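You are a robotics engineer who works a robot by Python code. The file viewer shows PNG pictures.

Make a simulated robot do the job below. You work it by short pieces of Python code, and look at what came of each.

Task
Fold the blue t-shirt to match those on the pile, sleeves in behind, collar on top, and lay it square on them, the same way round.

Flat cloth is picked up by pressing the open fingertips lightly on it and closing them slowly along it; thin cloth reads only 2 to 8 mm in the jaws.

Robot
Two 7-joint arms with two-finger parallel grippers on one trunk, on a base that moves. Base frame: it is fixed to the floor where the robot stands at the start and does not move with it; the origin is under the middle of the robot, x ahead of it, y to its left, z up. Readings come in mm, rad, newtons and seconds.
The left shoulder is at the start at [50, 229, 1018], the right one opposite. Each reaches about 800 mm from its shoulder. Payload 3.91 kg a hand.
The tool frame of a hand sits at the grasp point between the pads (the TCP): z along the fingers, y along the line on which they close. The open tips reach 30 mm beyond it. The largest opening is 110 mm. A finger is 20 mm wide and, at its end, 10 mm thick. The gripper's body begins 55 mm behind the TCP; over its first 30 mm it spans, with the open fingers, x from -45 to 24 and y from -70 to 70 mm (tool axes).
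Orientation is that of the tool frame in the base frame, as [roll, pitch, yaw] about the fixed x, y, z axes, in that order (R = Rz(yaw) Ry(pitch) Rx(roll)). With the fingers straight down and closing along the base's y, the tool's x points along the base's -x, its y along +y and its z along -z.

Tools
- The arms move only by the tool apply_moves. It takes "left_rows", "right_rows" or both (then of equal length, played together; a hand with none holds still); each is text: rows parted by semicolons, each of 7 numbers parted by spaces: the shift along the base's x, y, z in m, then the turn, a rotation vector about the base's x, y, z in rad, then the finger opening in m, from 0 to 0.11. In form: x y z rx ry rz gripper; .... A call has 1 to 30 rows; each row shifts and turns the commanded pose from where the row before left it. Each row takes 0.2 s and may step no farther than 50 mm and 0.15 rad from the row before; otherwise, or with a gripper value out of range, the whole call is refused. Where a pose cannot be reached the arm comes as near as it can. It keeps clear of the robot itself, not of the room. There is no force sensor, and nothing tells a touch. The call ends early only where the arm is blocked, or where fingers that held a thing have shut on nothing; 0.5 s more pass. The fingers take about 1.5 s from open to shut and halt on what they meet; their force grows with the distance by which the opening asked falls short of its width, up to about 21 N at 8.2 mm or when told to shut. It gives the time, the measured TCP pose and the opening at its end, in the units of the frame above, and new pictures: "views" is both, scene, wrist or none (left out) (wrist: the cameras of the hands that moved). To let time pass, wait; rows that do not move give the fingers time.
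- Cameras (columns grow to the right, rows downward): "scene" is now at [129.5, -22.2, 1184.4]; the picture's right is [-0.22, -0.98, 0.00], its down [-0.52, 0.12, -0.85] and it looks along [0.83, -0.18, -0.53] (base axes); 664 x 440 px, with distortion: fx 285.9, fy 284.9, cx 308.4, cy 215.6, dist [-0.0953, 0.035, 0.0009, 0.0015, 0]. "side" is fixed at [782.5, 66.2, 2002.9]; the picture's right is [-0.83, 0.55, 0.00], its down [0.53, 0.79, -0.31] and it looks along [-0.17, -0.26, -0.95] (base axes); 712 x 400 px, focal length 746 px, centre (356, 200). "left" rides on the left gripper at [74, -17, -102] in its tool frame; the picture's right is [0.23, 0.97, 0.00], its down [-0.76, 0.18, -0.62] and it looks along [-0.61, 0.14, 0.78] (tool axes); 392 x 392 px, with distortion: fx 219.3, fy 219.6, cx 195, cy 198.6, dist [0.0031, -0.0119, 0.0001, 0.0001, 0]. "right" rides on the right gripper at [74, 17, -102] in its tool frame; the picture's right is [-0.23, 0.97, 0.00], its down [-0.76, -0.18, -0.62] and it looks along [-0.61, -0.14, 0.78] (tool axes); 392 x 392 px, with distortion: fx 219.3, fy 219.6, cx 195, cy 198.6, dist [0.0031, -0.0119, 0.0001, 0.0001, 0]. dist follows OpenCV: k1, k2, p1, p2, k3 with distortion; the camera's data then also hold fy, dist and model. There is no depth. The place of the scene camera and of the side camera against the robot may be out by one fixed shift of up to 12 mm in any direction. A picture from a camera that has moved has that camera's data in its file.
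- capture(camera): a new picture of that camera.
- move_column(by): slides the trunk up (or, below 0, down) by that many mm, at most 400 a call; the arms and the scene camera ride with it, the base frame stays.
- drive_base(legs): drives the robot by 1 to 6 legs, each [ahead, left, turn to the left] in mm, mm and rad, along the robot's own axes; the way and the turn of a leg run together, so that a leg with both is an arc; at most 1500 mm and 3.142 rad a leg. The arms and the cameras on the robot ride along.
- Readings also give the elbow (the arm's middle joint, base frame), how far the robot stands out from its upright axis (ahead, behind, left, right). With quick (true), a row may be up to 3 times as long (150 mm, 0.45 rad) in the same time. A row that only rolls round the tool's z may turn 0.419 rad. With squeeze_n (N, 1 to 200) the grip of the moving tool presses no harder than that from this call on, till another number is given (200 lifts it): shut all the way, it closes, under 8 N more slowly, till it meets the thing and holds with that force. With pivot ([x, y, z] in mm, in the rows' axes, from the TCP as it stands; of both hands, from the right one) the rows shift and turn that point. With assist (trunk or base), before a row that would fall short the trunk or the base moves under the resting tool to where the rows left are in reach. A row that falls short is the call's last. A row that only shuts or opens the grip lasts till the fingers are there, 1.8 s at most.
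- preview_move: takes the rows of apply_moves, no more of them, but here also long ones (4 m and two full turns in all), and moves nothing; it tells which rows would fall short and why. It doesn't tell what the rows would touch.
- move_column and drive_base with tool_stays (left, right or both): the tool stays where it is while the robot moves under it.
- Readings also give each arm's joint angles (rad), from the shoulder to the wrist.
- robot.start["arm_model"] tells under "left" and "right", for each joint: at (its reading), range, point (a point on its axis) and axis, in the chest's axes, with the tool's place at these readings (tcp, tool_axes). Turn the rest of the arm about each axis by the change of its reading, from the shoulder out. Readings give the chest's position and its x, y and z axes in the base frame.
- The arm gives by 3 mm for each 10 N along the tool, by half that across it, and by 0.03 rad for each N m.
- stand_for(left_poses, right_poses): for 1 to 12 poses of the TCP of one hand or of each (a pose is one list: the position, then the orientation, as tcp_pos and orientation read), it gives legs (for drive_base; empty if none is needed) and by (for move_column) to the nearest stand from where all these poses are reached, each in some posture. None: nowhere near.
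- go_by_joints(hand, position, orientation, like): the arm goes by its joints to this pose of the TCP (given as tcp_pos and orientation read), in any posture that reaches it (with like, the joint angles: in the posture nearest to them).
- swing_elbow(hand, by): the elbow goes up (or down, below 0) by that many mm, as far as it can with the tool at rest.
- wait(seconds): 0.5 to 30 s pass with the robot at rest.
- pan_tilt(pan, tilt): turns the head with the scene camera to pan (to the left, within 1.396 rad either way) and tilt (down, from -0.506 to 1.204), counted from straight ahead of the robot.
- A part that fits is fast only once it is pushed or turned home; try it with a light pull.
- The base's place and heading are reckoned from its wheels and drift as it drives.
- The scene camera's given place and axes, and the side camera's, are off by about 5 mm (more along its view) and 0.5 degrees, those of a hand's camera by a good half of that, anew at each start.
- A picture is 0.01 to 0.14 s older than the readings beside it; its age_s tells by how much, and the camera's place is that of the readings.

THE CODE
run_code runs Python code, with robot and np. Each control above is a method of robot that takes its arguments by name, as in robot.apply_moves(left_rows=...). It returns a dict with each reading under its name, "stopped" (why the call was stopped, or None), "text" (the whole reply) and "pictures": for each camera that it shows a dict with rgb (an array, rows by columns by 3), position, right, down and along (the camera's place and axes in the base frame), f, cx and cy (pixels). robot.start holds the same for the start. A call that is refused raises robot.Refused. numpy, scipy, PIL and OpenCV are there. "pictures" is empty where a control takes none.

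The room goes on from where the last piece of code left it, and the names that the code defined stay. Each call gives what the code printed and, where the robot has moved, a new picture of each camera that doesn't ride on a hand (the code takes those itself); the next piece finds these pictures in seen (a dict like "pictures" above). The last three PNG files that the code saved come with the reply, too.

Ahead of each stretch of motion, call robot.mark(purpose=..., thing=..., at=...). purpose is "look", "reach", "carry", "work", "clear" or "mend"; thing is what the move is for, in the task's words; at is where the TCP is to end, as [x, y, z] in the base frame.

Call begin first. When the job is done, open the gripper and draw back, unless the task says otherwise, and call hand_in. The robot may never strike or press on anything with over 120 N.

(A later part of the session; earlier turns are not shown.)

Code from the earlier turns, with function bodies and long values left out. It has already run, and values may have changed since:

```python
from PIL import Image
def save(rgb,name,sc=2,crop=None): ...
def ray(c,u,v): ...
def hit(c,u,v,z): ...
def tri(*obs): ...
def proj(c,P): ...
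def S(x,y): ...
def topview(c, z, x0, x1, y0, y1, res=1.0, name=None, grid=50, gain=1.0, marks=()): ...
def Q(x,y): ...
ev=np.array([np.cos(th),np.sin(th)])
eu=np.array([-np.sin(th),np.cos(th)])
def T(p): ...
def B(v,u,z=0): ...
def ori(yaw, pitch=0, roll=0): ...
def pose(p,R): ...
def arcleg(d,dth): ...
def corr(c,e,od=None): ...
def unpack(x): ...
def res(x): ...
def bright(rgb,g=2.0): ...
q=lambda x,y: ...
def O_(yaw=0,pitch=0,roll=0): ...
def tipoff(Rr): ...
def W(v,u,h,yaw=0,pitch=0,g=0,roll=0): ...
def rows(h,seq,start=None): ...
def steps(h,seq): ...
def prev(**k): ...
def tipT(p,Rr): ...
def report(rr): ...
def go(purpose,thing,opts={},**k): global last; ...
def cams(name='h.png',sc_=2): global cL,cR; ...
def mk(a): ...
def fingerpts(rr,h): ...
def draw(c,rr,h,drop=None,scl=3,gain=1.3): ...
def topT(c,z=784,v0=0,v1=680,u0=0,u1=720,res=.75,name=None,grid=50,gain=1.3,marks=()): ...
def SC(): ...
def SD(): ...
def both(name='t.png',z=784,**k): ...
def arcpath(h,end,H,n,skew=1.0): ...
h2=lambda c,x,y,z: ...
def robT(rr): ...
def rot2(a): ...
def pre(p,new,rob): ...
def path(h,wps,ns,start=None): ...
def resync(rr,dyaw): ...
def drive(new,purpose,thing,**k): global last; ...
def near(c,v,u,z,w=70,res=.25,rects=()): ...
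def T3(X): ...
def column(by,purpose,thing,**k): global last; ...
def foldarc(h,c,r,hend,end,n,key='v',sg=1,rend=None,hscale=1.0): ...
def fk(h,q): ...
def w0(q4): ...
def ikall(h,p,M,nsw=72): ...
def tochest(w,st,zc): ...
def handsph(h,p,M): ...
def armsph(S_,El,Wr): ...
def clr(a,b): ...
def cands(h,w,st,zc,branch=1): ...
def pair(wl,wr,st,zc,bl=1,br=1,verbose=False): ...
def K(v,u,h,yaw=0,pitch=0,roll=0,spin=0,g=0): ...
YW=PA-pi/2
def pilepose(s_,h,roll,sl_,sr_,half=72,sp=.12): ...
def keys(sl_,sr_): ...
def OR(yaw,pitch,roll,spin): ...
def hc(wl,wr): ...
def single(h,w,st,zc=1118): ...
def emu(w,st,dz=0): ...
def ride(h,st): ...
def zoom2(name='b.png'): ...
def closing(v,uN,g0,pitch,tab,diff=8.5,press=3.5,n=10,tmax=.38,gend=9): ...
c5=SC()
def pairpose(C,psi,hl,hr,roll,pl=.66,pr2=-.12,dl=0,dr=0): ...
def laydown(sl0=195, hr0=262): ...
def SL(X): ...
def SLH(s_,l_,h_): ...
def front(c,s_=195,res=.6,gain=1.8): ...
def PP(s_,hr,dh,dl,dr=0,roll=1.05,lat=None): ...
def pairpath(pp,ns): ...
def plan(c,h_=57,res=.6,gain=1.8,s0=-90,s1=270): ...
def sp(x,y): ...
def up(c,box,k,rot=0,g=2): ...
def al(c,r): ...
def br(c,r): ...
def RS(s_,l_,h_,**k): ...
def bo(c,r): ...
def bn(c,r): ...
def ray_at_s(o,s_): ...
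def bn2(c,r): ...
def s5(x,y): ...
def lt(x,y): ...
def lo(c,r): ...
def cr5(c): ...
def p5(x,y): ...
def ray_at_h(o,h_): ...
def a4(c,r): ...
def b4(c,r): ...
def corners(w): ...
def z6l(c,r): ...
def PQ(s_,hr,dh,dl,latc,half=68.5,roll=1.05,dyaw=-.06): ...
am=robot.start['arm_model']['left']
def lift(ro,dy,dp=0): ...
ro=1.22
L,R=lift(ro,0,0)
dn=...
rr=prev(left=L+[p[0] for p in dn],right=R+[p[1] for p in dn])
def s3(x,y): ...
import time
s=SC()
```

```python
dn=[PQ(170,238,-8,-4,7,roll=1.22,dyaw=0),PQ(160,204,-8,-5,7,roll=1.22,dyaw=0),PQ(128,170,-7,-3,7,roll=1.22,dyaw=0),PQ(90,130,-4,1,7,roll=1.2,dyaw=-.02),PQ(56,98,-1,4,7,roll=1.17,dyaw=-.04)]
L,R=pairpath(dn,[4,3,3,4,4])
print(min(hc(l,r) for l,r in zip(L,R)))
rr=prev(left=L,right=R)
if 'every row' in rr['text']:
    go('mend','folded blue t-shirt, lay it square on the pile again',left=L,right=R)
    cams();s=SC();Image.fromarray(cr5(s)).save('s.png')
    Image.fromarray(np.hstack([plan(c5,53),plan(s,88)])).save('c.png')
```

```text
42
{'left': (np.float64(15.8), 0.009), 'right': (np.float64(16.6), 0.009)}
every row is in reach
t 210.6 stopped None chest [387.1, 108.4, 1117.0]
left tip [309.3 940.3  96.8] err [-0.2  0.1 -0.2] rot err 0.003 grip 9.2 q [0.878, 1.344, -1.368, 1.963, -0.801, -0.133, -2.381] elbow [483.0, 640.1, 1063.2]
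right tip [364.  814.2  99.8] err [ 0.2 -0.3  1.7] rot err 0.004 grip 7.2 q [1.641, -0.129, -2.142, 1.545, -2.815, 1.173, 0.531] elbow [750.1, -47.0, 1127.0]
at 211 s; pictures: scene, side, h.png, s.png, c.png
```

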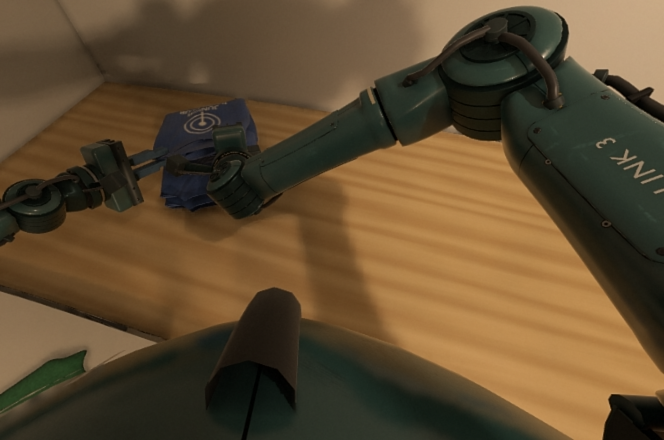

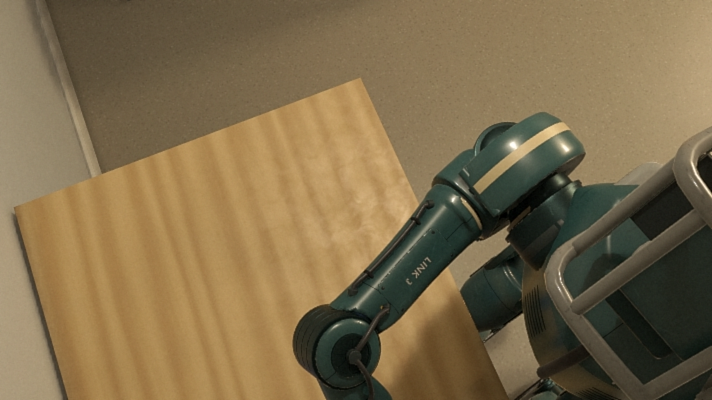

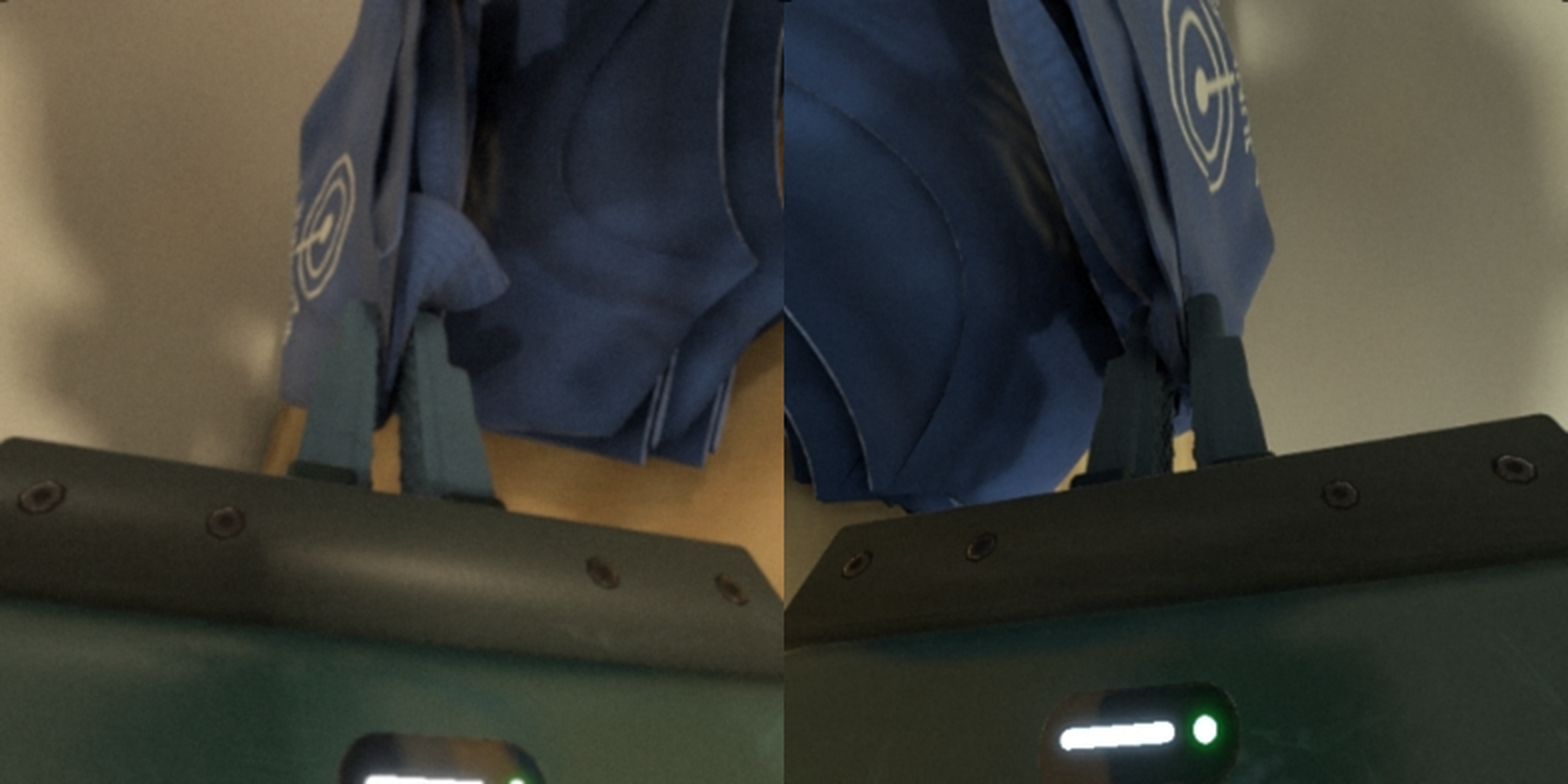

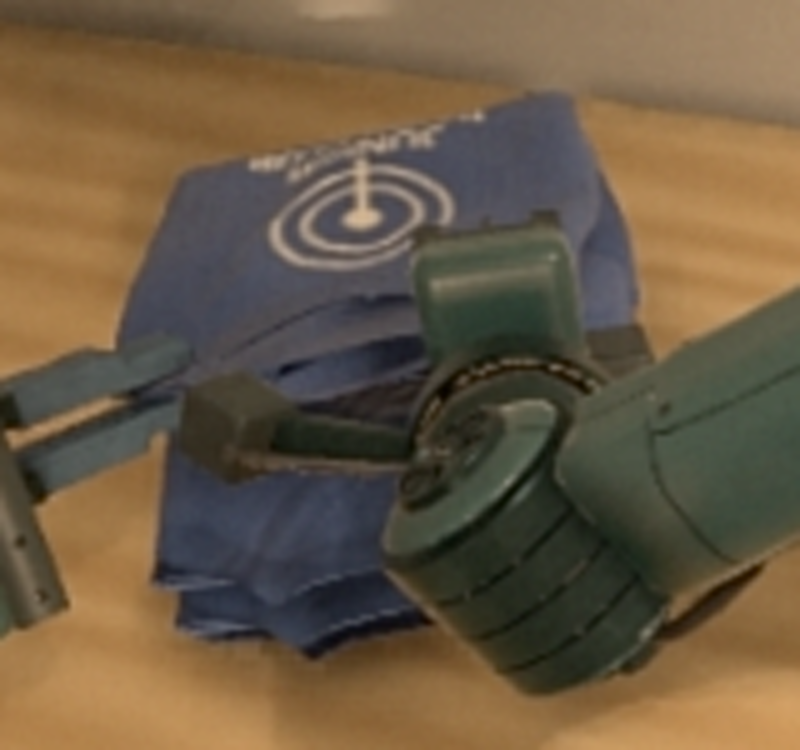

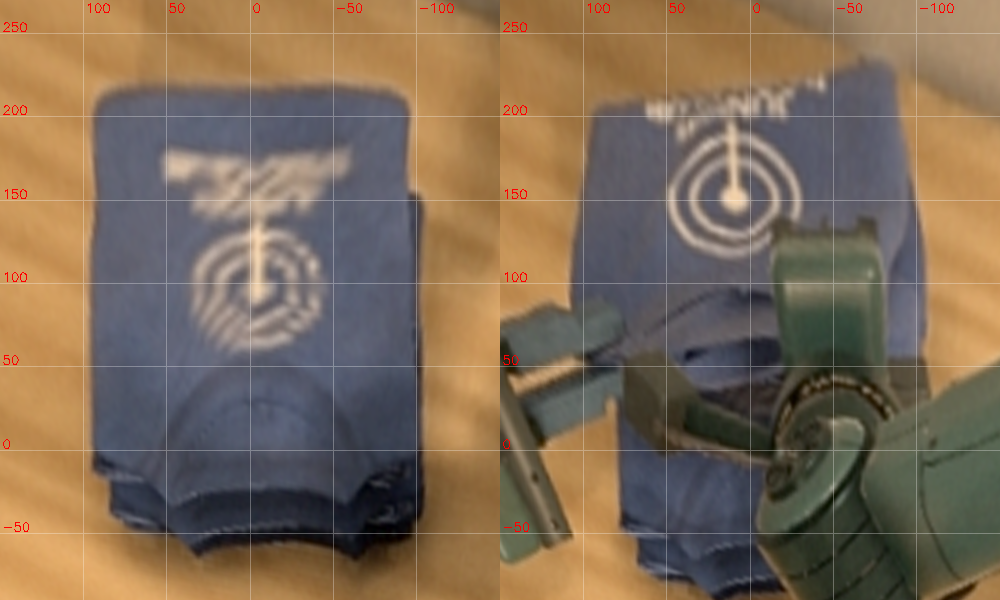

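```python
for n,o in (('print',[s5(363,217),(cL,326/2,228/2),(cR,(1203-784)/2,92/2)]),('farL',[s5(186,171),(cL,281/2,398/2)]),('farR',[s5(558,93),(cL,303/2,120/2),(cR,(1274-784)/2,245/2)])):
    x=tri(*o);print(n,SL(x[0]),[float(k) for k in x[1]])
print('left side',[ray_at_h(s5(*p),h_) for p,h_ in (((135,280),92),((117,335),94))],[ray_at_h((cL,x/2,y/2),h_) for x,y,h_ in ((485,428,62),(550,437,58))])
print('right side',[ray_at_h(s5(*p),66) for p in ((600,165),(630,235),(638,310))])
Image.fromarray(np.hstack([up(cL,(120,0,392,260),3.2,-1,2.6),up(cR,(0,0,272,260),3.2,1,2.6)])).save('a.png')
```

```text
print [139.9   5.2  94.9] [0.6, 2.4, 2.5]
farL [217.   95.9  80.7] [1.4, 1.4]
farR [206.6 -83.   99.6] [1.9, 2.3, 3.8]
left side [array([121.6, 101.9,  92. ]), array([ 84. , 103.5,  94. ])] [array([39.7, 95.3, 62. ]), array([14.8, 94.9, 58. ])]
right side [array([199.3, -96.1,  66. ]), array([ 142.3, -105.7,   66. ]), array([  89.3, -104.6,   66. ])]
at 211 s; pictures: a.png
```

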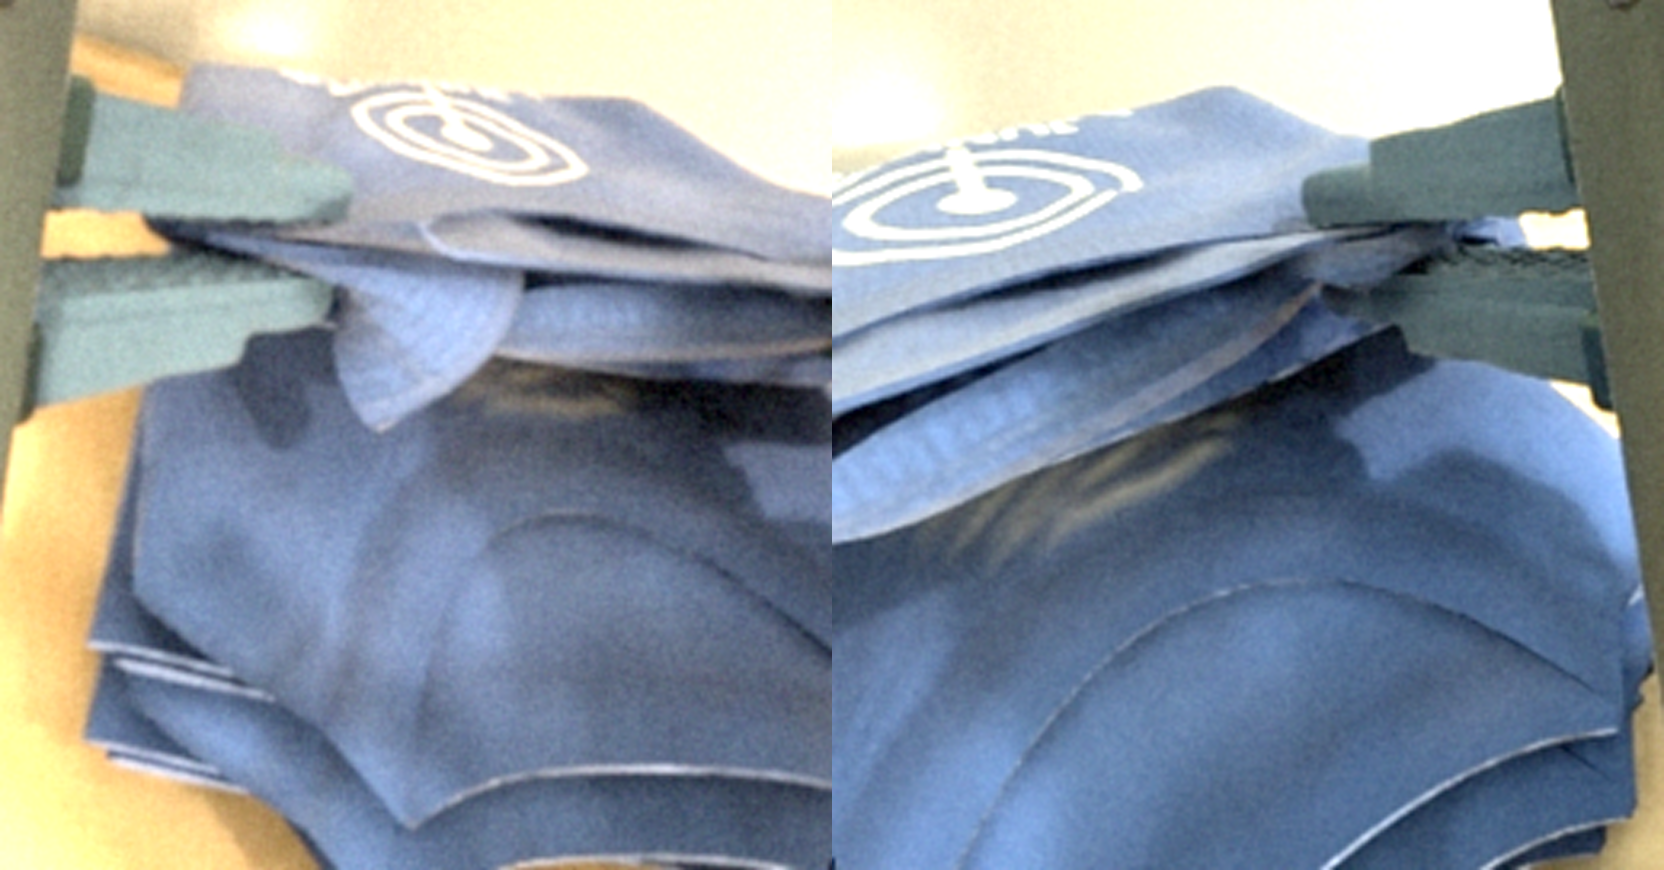

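```python
dn=[PQ(36,83,0,4,5,roll=1.15,dyaw=-.05),PQ(23,76,1,4,4,roll=1.14,dyaw=-.05)]
L,R=pairpath(dn,[3,3])
print(min(hc(l,r) for l,r in zip(L,R)))
rr=prev(left=L,right=R)
if 'every row' in rr['text']:
    go('mend','folded blue t-shirt, lay it square on the pile again',left=L,right=R)
    cams();s=SC();Image.fromarray(cr5(s)).save('s.png')
    Image.fromarray(np.hstack([up(cL,(90,0,340,260),3.2,-1,2.4),up(cR,(40,0,290,260),3.2,1,2.4)])).save('a.png')
```

```text
42
{'left': (np.float64(9.2), 0.007), 'right': (np.float64(9.4), 0.007)}
every row is in reach
t 212.3 stopped None chest [387.1, 108.4, 1116.4]
left tip [280.8 922.9  76.6] err [-0.2 -0.6 -0.5] rot err 0.007 grip 9.2 q [0.77, 1.375, -1.344, 2.039, -0.88, -0.183, -2.327] elbow [470.1, 642.1, 1062.9]
right tip [336.5 797.7  77.5] err [ 1.3 -0.4  1.3] rot err 0.006 grip 7.2 q [1.616, -0.126, -2.169, 1.635, -2.829, 1.253, 0.586] elbow [750.9, -48.0, 1119.1]
at 212 s; pictures: scene, side, h.png, s.png, a.png
```

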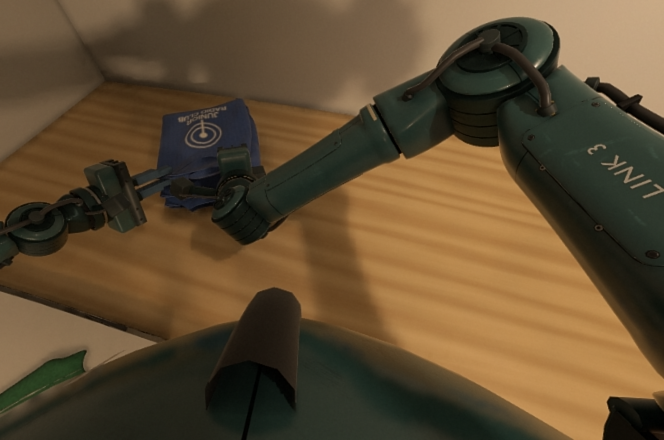

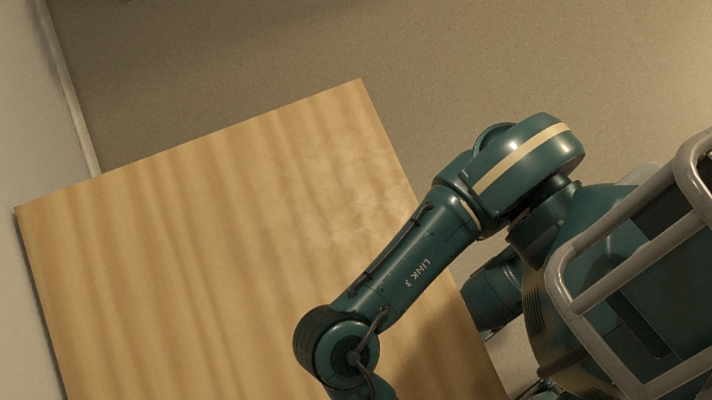

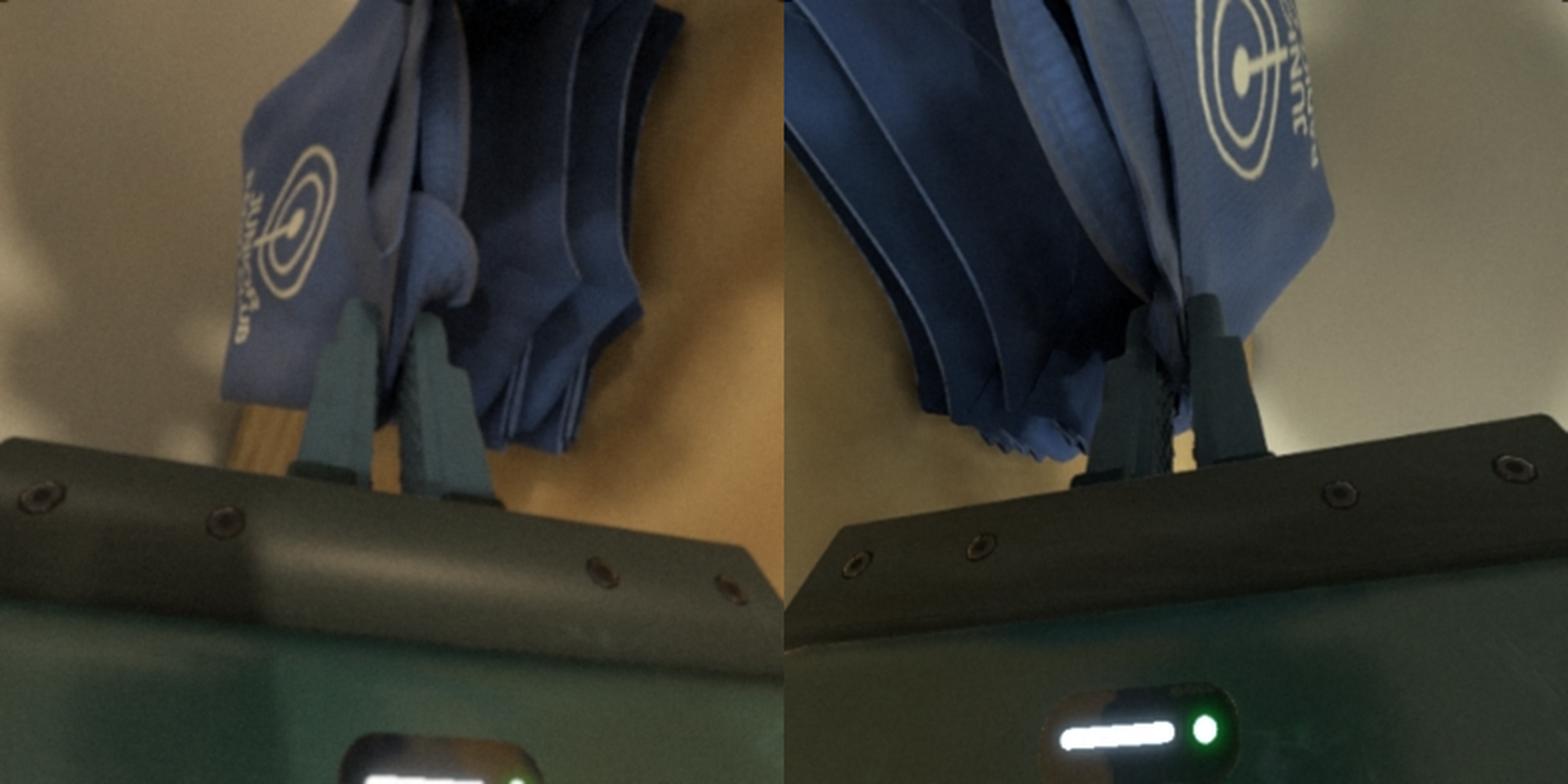

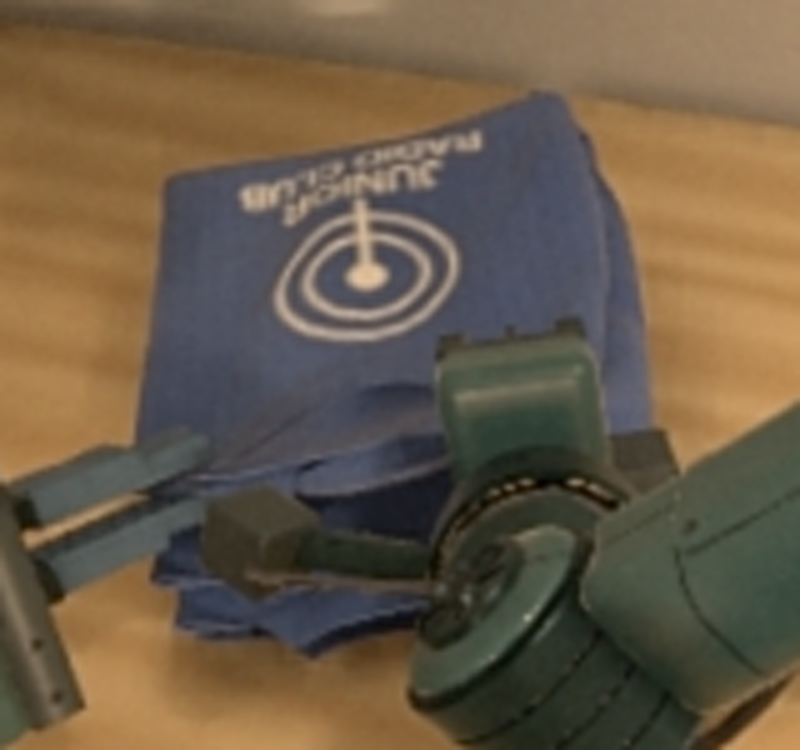

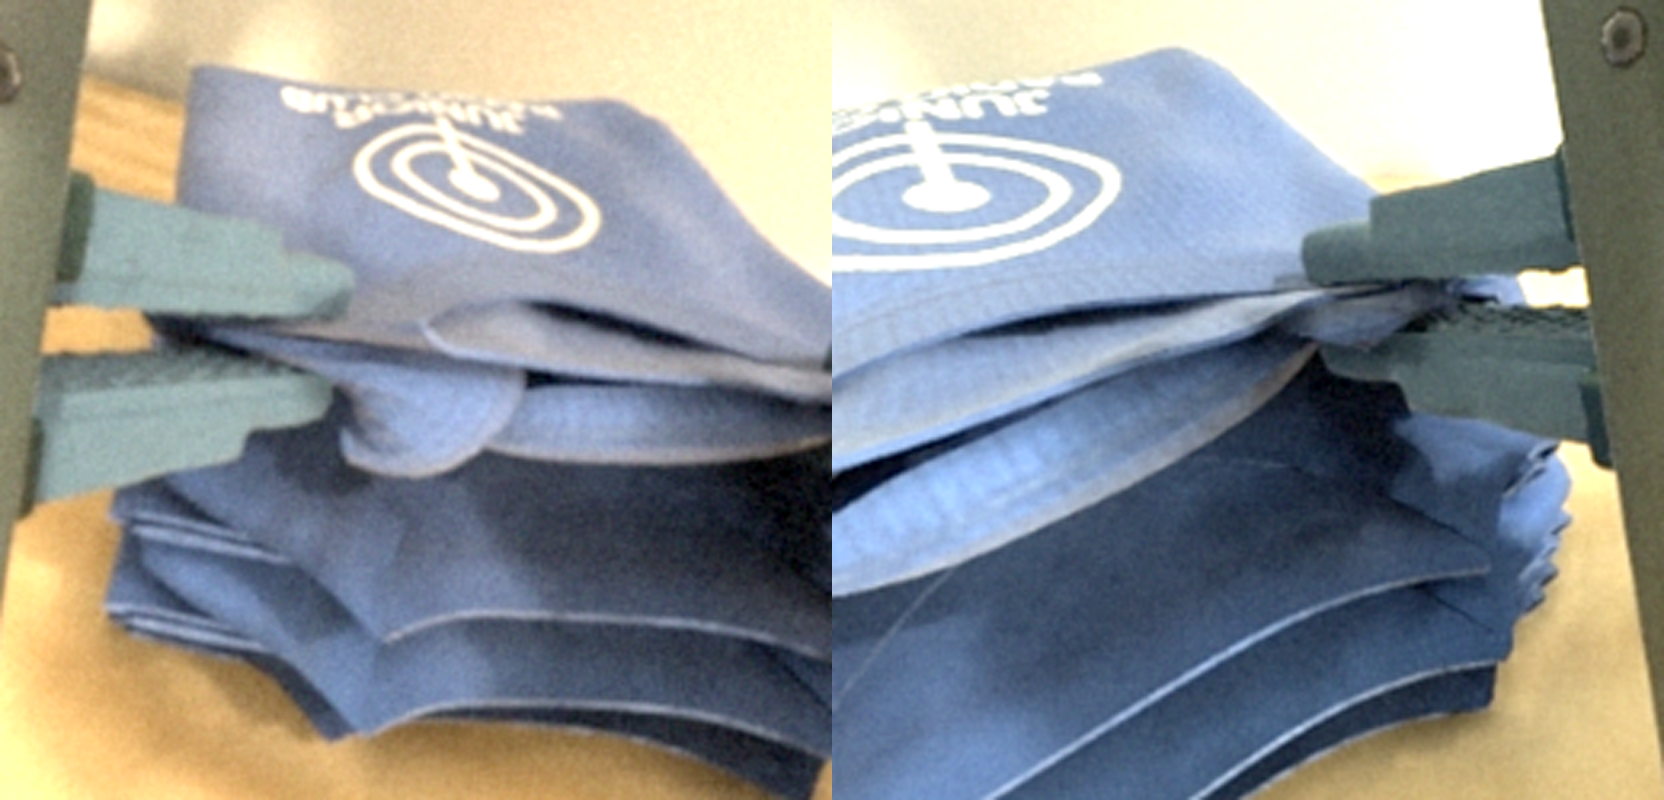

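```python
def l32(c,r): return (cL,90+r/3.2,(831-c)/3.2)
def r32(c,r): return (cR,40+(799-r)/3.2,(c-832)/3.2)
for n,o in (('print',[s5(367,275),(cL,293/2,224/2),(cR,(1242-784)/2,73/2)]),('farL',[s5(166,179),(cL,222/2,398/2)]),('farR',[s5(548,93),(cL,245/2,122/2),(cR,(1334-784)/2,218/2)]),('neckL',[l32(425,335),s5(243,482)]),('flapjunction',[l32(522,372),s5(297,480)]),('pile neckL',[l32(388,642),s5(268,600)])):
    x=tri(*o);print(n,SL(x[0]),[float(k) for k in x[1]])
print('back band',[ray_at_h(r32(*p),80) for p in ((840,468),(1000,415),(1180,352))],'hem',[ray_at_h(r32(*p),64) for p in ((840,597),(1000,548),(1180,462))],'pile collar',[ray_at_h(r32(*p),49) for p in ((1000,795),(1200,675),(1400,585))])
print('left side',[ray_at_h(s5(*p),h_) for p,h_ in (((160,270),84),((147,370),80),((136,440),78))])
print('right side',[ray_at_h(s5(*p),66) for p in ((600,165),(632,240),(650,330),(653,420))])
Image.fromarray(np.hstack([plan(c5,53),plan(s,85),plan(s,66)])).save('c.png')
```

```text
print [108.4   4.2  88.1] [0.9, 3.3, 3.1]
farL [194.1  97.8  91.2] [0.8, 0.8]
farR [194.  -80.4 106.2] [3.1, 2.4, 4.1]
neckL [-6.3 47.7 94.9] [4.2, 4.2]
flapjunction [-5.4 28.8 90.7] [3.7, 3.7]
pile neckL [-34.3  47.9  54.9] [0.5, 0.5]
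back band [array([13.2, 23.3, 80. ]), array([15.1,  4. , 80. ]), array([ 18.7, -24. ,  80. ])] hem [array([ 6.5, 28. , 64. ]), array([ 4.5,  9. , 64. ]), array([  9.1, -19. ,  64. ])] pile collar [array([-23.4,  15.8,  49. ]), array([-21.2, -10.5,  49. ]), array([-24. , -43.8,  49. ])]
left side [array([136.5,  96.2,  84. ]), array([76.1, 95.8, 80. ]), array([37.5, 96.7, 78. ])]
right side [array([198.4, -96.2,  66. ]), array([ 137. , -106.5,   66. ]), array([  74.5, -108.5,   66. ]), array([  20.3, -104.7,   66. ])]
at 212 s; pictures: c.png
```

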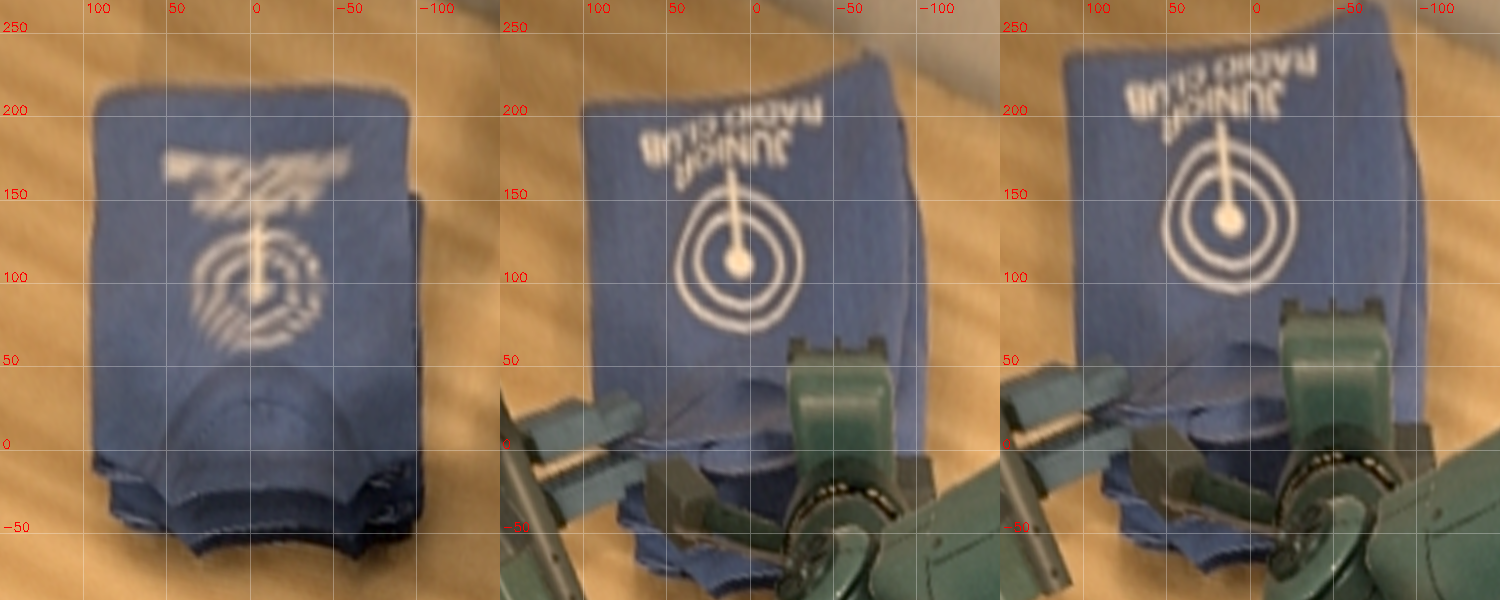

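```python
dn=[PQ(15,76,1,9,3,roll=1.14,dyaw=-.05)]
L,R=pairpath(dn,[3])
seq={}
for h,q in (('left',L),('right',R)):
    w0=q[-1];a=w0['a'].copy();z=w0['R'].apply([0,0,1.]);d=-np.array([z[:2]@ev,z[:2]@eu]);d/=np.linalg.norm(d)
    w=[dict(h=a[2]+5,g=22),dict(g=22),dict(v=a[0]+d[0]*25,u=a[1]+d[1]*25,h=a[2]+8),dict(v=a[0]+d[0]*80,u=a[1]+d[1]*80,h=a[2]+24,g=26)]
    seq[h]=q+path(h,w,[3,2,3,5],start=w0)
print([min(SL(w['p']+w['R'].apply([x,y*(max(w['g'],9)/2+10),30]))[2] for x in(-10,10) for y in(-1,1)) for w in seq['left']])
rr=prev(**seq);print(min(hc(l,r) for l,r in zip(seq['left'],seq['right'])))
if 'every row' in rr['text']:
    go('clear','folded blue t-shirt on the pile',**seq)
    cams();s=SC();Image.fromarray(cr5(s)).save('s.png')
    Image.fromarray(np.hstack([up(cL,(95,0,305,210),4,-1,2.2),up(cR,(55,0,265+20,210),4*210/230,1,2.2)[:840]]) if False else up(cL,(95,0,305,210),4.5,-1,2.2)).save('a.png');Image.fromarray(up(cR,(55,0,285,210),4.5,1,2.2)).save('b.png')
```

```text
[np.float64(63.8), np.float64(63.8), np.float64(63.8), np.float64(66.3), np.float64(65.5), np.float64(62.9), np.float64(62.9), np.float64(62.9), np.float64(63.4), np.float64(64.5), np.float64(65.9), np.float64(67.4), np.float64(69.7), np.float64(72.6), np.float64(76.1), np.float64(80.1)]
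{'left': (np.float64(13.1), 0), 'right': (np.float64(13.1), 0)}
every row is in reach
41
t 220.7 stopped None chest [386.8, 108.4, 1116.2]
left tip [202.3 946.1 101.5] err [-0.4 -0.5  0.5] rot err 0.002 grip 25.2 q [0.599, 1.677, -1.286, 2.213, -1.557, -0.272, -1.637] elbow [408.0, 649.0, 1131.1]
right tip [259.2 754.  101.8] err [ 0.4 -0.   1.6] rot err 0.006 grip 25.4 q [1.672, -0.106, -2.136, 1.974, -2.803, 1.534, 0.665] elbow [750.9, -54.1, 1136.9]
at 221 s; pictures: scene, side, s.png, a.png, b.png
```

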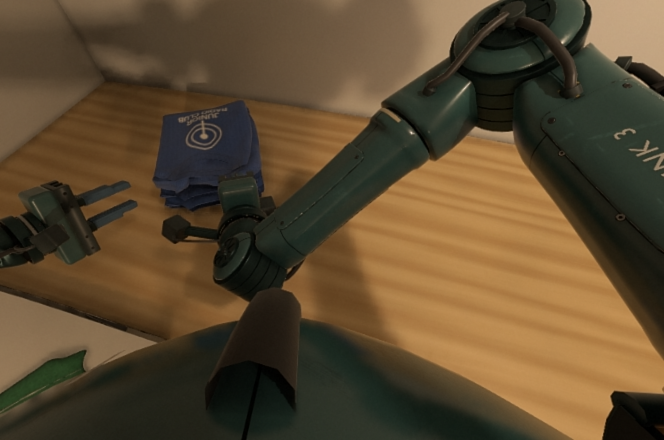

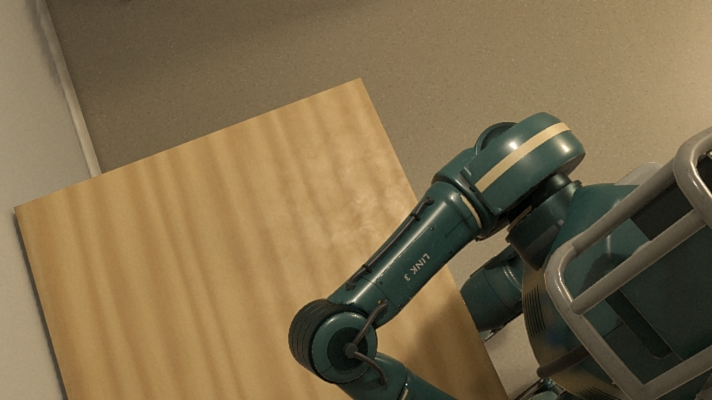

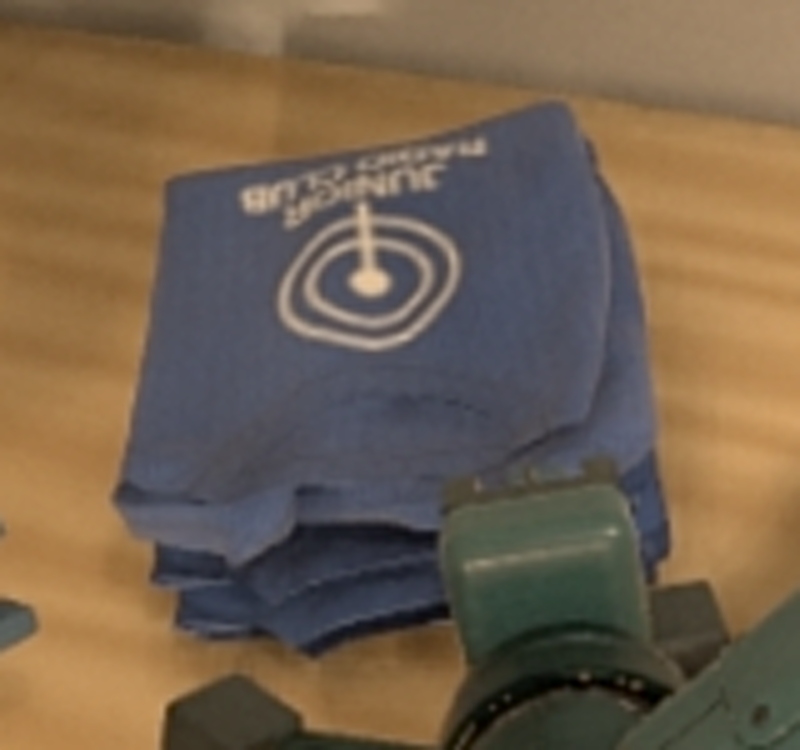

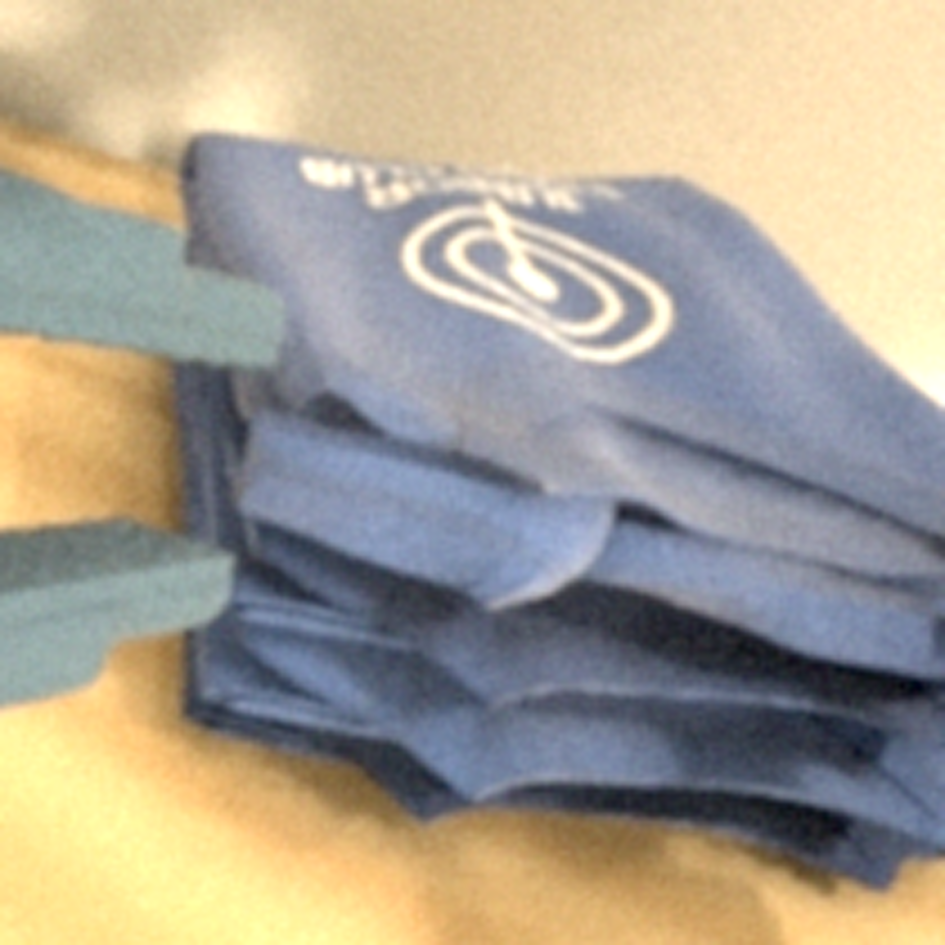

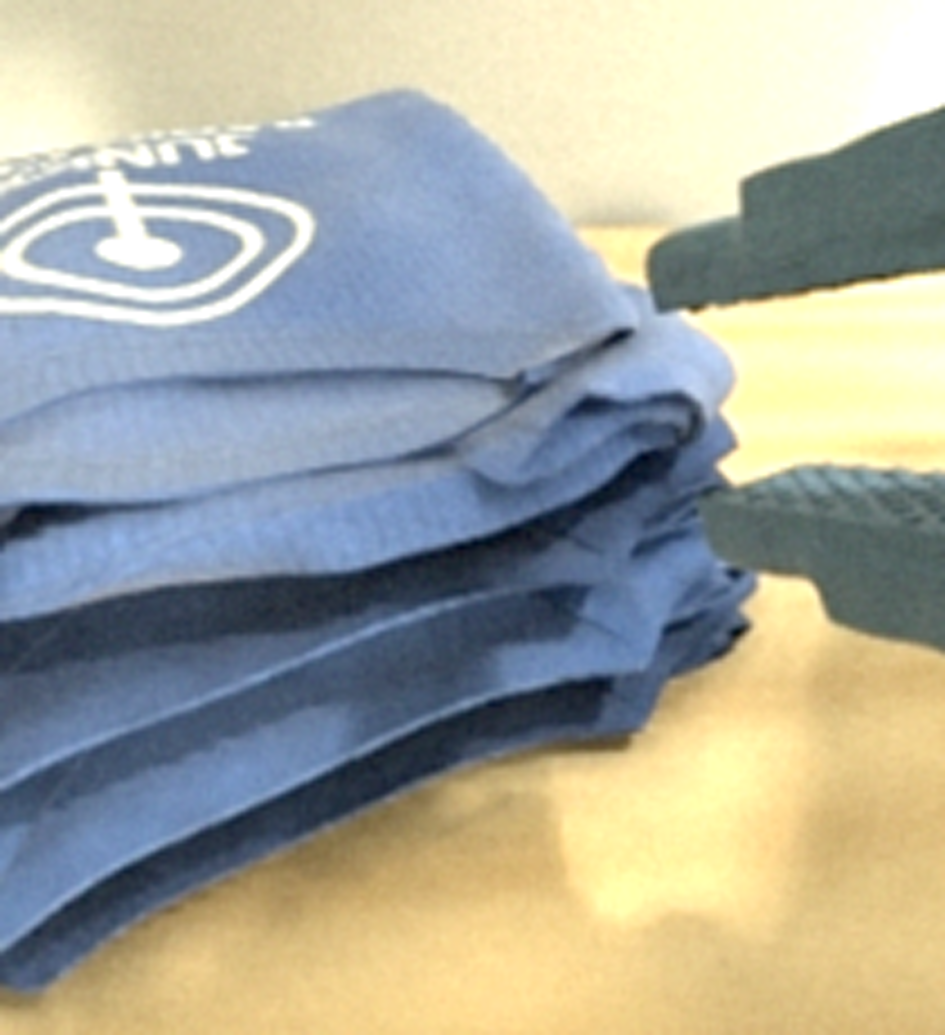

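```python
def a5(c,r): return (cL,95+r/4.5,(944-c)/4.5)
def b5(c,r): return (cR,55+(1034-r)/4.5,c/4.5)
for n,o in (('print',[s5(368,282),a5(532,277),b5(137,250)]),('farL',[s5(167,182),a5(196,137)]),('farR',[s5(553,102),a5(690,180),b5(405,90)]),('junction',[s5(295,487),a5(612,503),b5(15,507)]),('hem cornerL top',[s5(112,498),a5(258,415)]),('hem cornerL low',[s5(133,535),a5(245,515)]),
  ('flap tip',[s5(232,567),a5(488,608)]),('shL',[s5(125,482),a5(325,392)]),('neckR',[s5(530,445),b5(520,382)]),('shR',[s5(580,422),b5(633,330)]),('pile neckL',[s5(268,600),a5(490,707)]),('apex',[s5(370,398),a5(590,412),b5(170,380)])):
    x=tri(*o);print(n,SL(x[0]),[float(k) for k in x[1]])
print('back band',[ray_at_h(b5(*p),78) for p in ((100,503),(280,473),(440,448))],'hem',[ray_at_h(b5(*p),62) for p in ((170,586),(350,570),(540,515),(700,430))])
print('left side',[ray_at_h(s5(*p),h_) for p,h_ in (((160,270),84),((143,370),80),((128,440),78))],[ray_at_h(a5(*p),h_) for p,h_ in (((232,380),75),((186,230),80))])
Image.fromarray(np.hstack([plan(c5,53),plan(s,85),plan(s,66)])).save('c.png')
```

```text
print [106.    3.7  85.9] [1.2, 3.1, 3.3]
farL [193.7  97.4  89.7] [0.4, 0.4]
farR [196.  -81.5 101.5] [1.9, 2.6, 4.0]
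junction [-5.9 27.1 82.9] [2.9, 1.7, 3.5]
hem cornerL top [ 0.8 98.6 86.4] [1.6, 1.6]
hem cornerL low [-3.2 97.  67. ] [0.3, 0.3]
flap tip [-29.9  56.1  71.8] [1.1, 1.1]
shL [-3.1 88.8 96.3] [1.1, 1.1]
neckR [  5.7 -56.6  76. ] [0.6, 0.6]
shR [  2.1 -78.6  85.7] [1.4, 1.4]
pile neckL [-32.9  48.8  52.1] [0.2, 0.2]
apex [48.3  4.4 74.5] [2.0, 2.7, 2.7]
back band [array([-5.2, 14.2, 78. ]), array([ -9.9, -10.7,  78. ]), array([-15.2, -35.2,  78. ])] hem [array([-9.9,  9. , 62. ]), array([-20.6, -16.4,  62. ]), array([-21.5, -49.1,  62. ]), array([ -8.2, -89.4,  62. ])]
left side [array([136.2,  95.7,  84. ]), array([76.6, 97.4, 80. ]), array([38.3, 99.5, 78. ])] [array([39.4, 97.1, 75. ]), array([123.2, 103.6,  80. ])]
at 221 s; pictures: c.png
```

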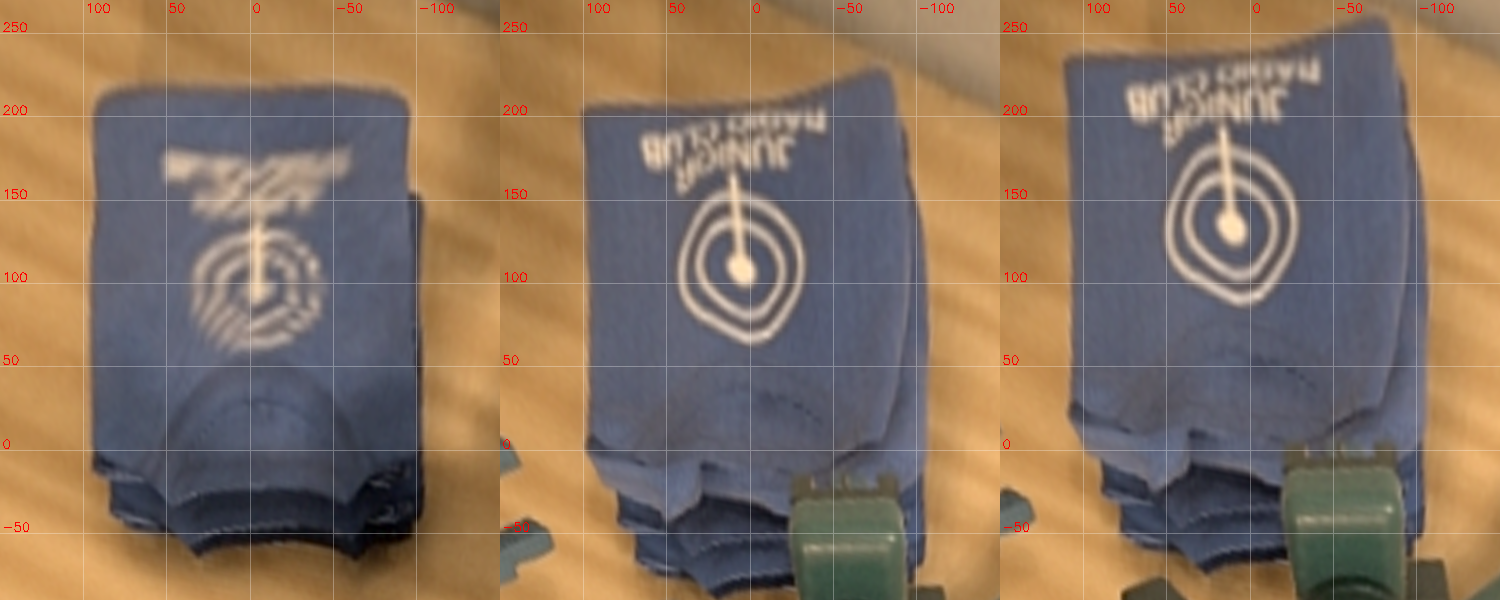

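```python
R=path('right',[RS(-72,-120,122,g=45),RS(-45,-240,175,roll=1.05,yaw=YW,g=90)],[4,6])
L=path('left',[RS(-72,165,130,g=50),RS(-50,215,185,g=90,roll=1.12)],[5,5])
rr=prev(left=L,right=R)
if 'every row' in rr['text']:
    go('clear','folded blue t-shirt on the pile',left=L,right=R)
    cams();s=SC();Image.fromarray(np.hstack([cr5(c5),cr5(s)])).save('s.png')
    Image.fromarray(up(cL,(120,0,330,210),4.5,-1,2.2)).save('a.png')
```

```text
{'left': (np.float64(19.4), 0.004), 'right': (np.float64(27.8), 0.017)}
every row is in reach
t 223.2 stopped None chest [387.1, 108.3, 1117.1]
left tip [ 151.  1019.5  186. ] err [ 0.1 -0.6  0.9] rot err 0.007 grip 90.0 q [0.304, 2.133, -1.04, 2.18, -2.157, -0.586, -0.773] elbow [378.2, 609.1, 1264.0]
right tip [347.9 610.1 177.1] err [ 0.3 -0.   2. ] rot err 0.005 grip 89.6 q [1.979, 0.562, -2.189, 2.292, -2.77, 1.098, 0.414] elbow [708.0, -256.9, 1214.1]
at 223 s; pictures: scene, side, h.png, s.png, a.png
```

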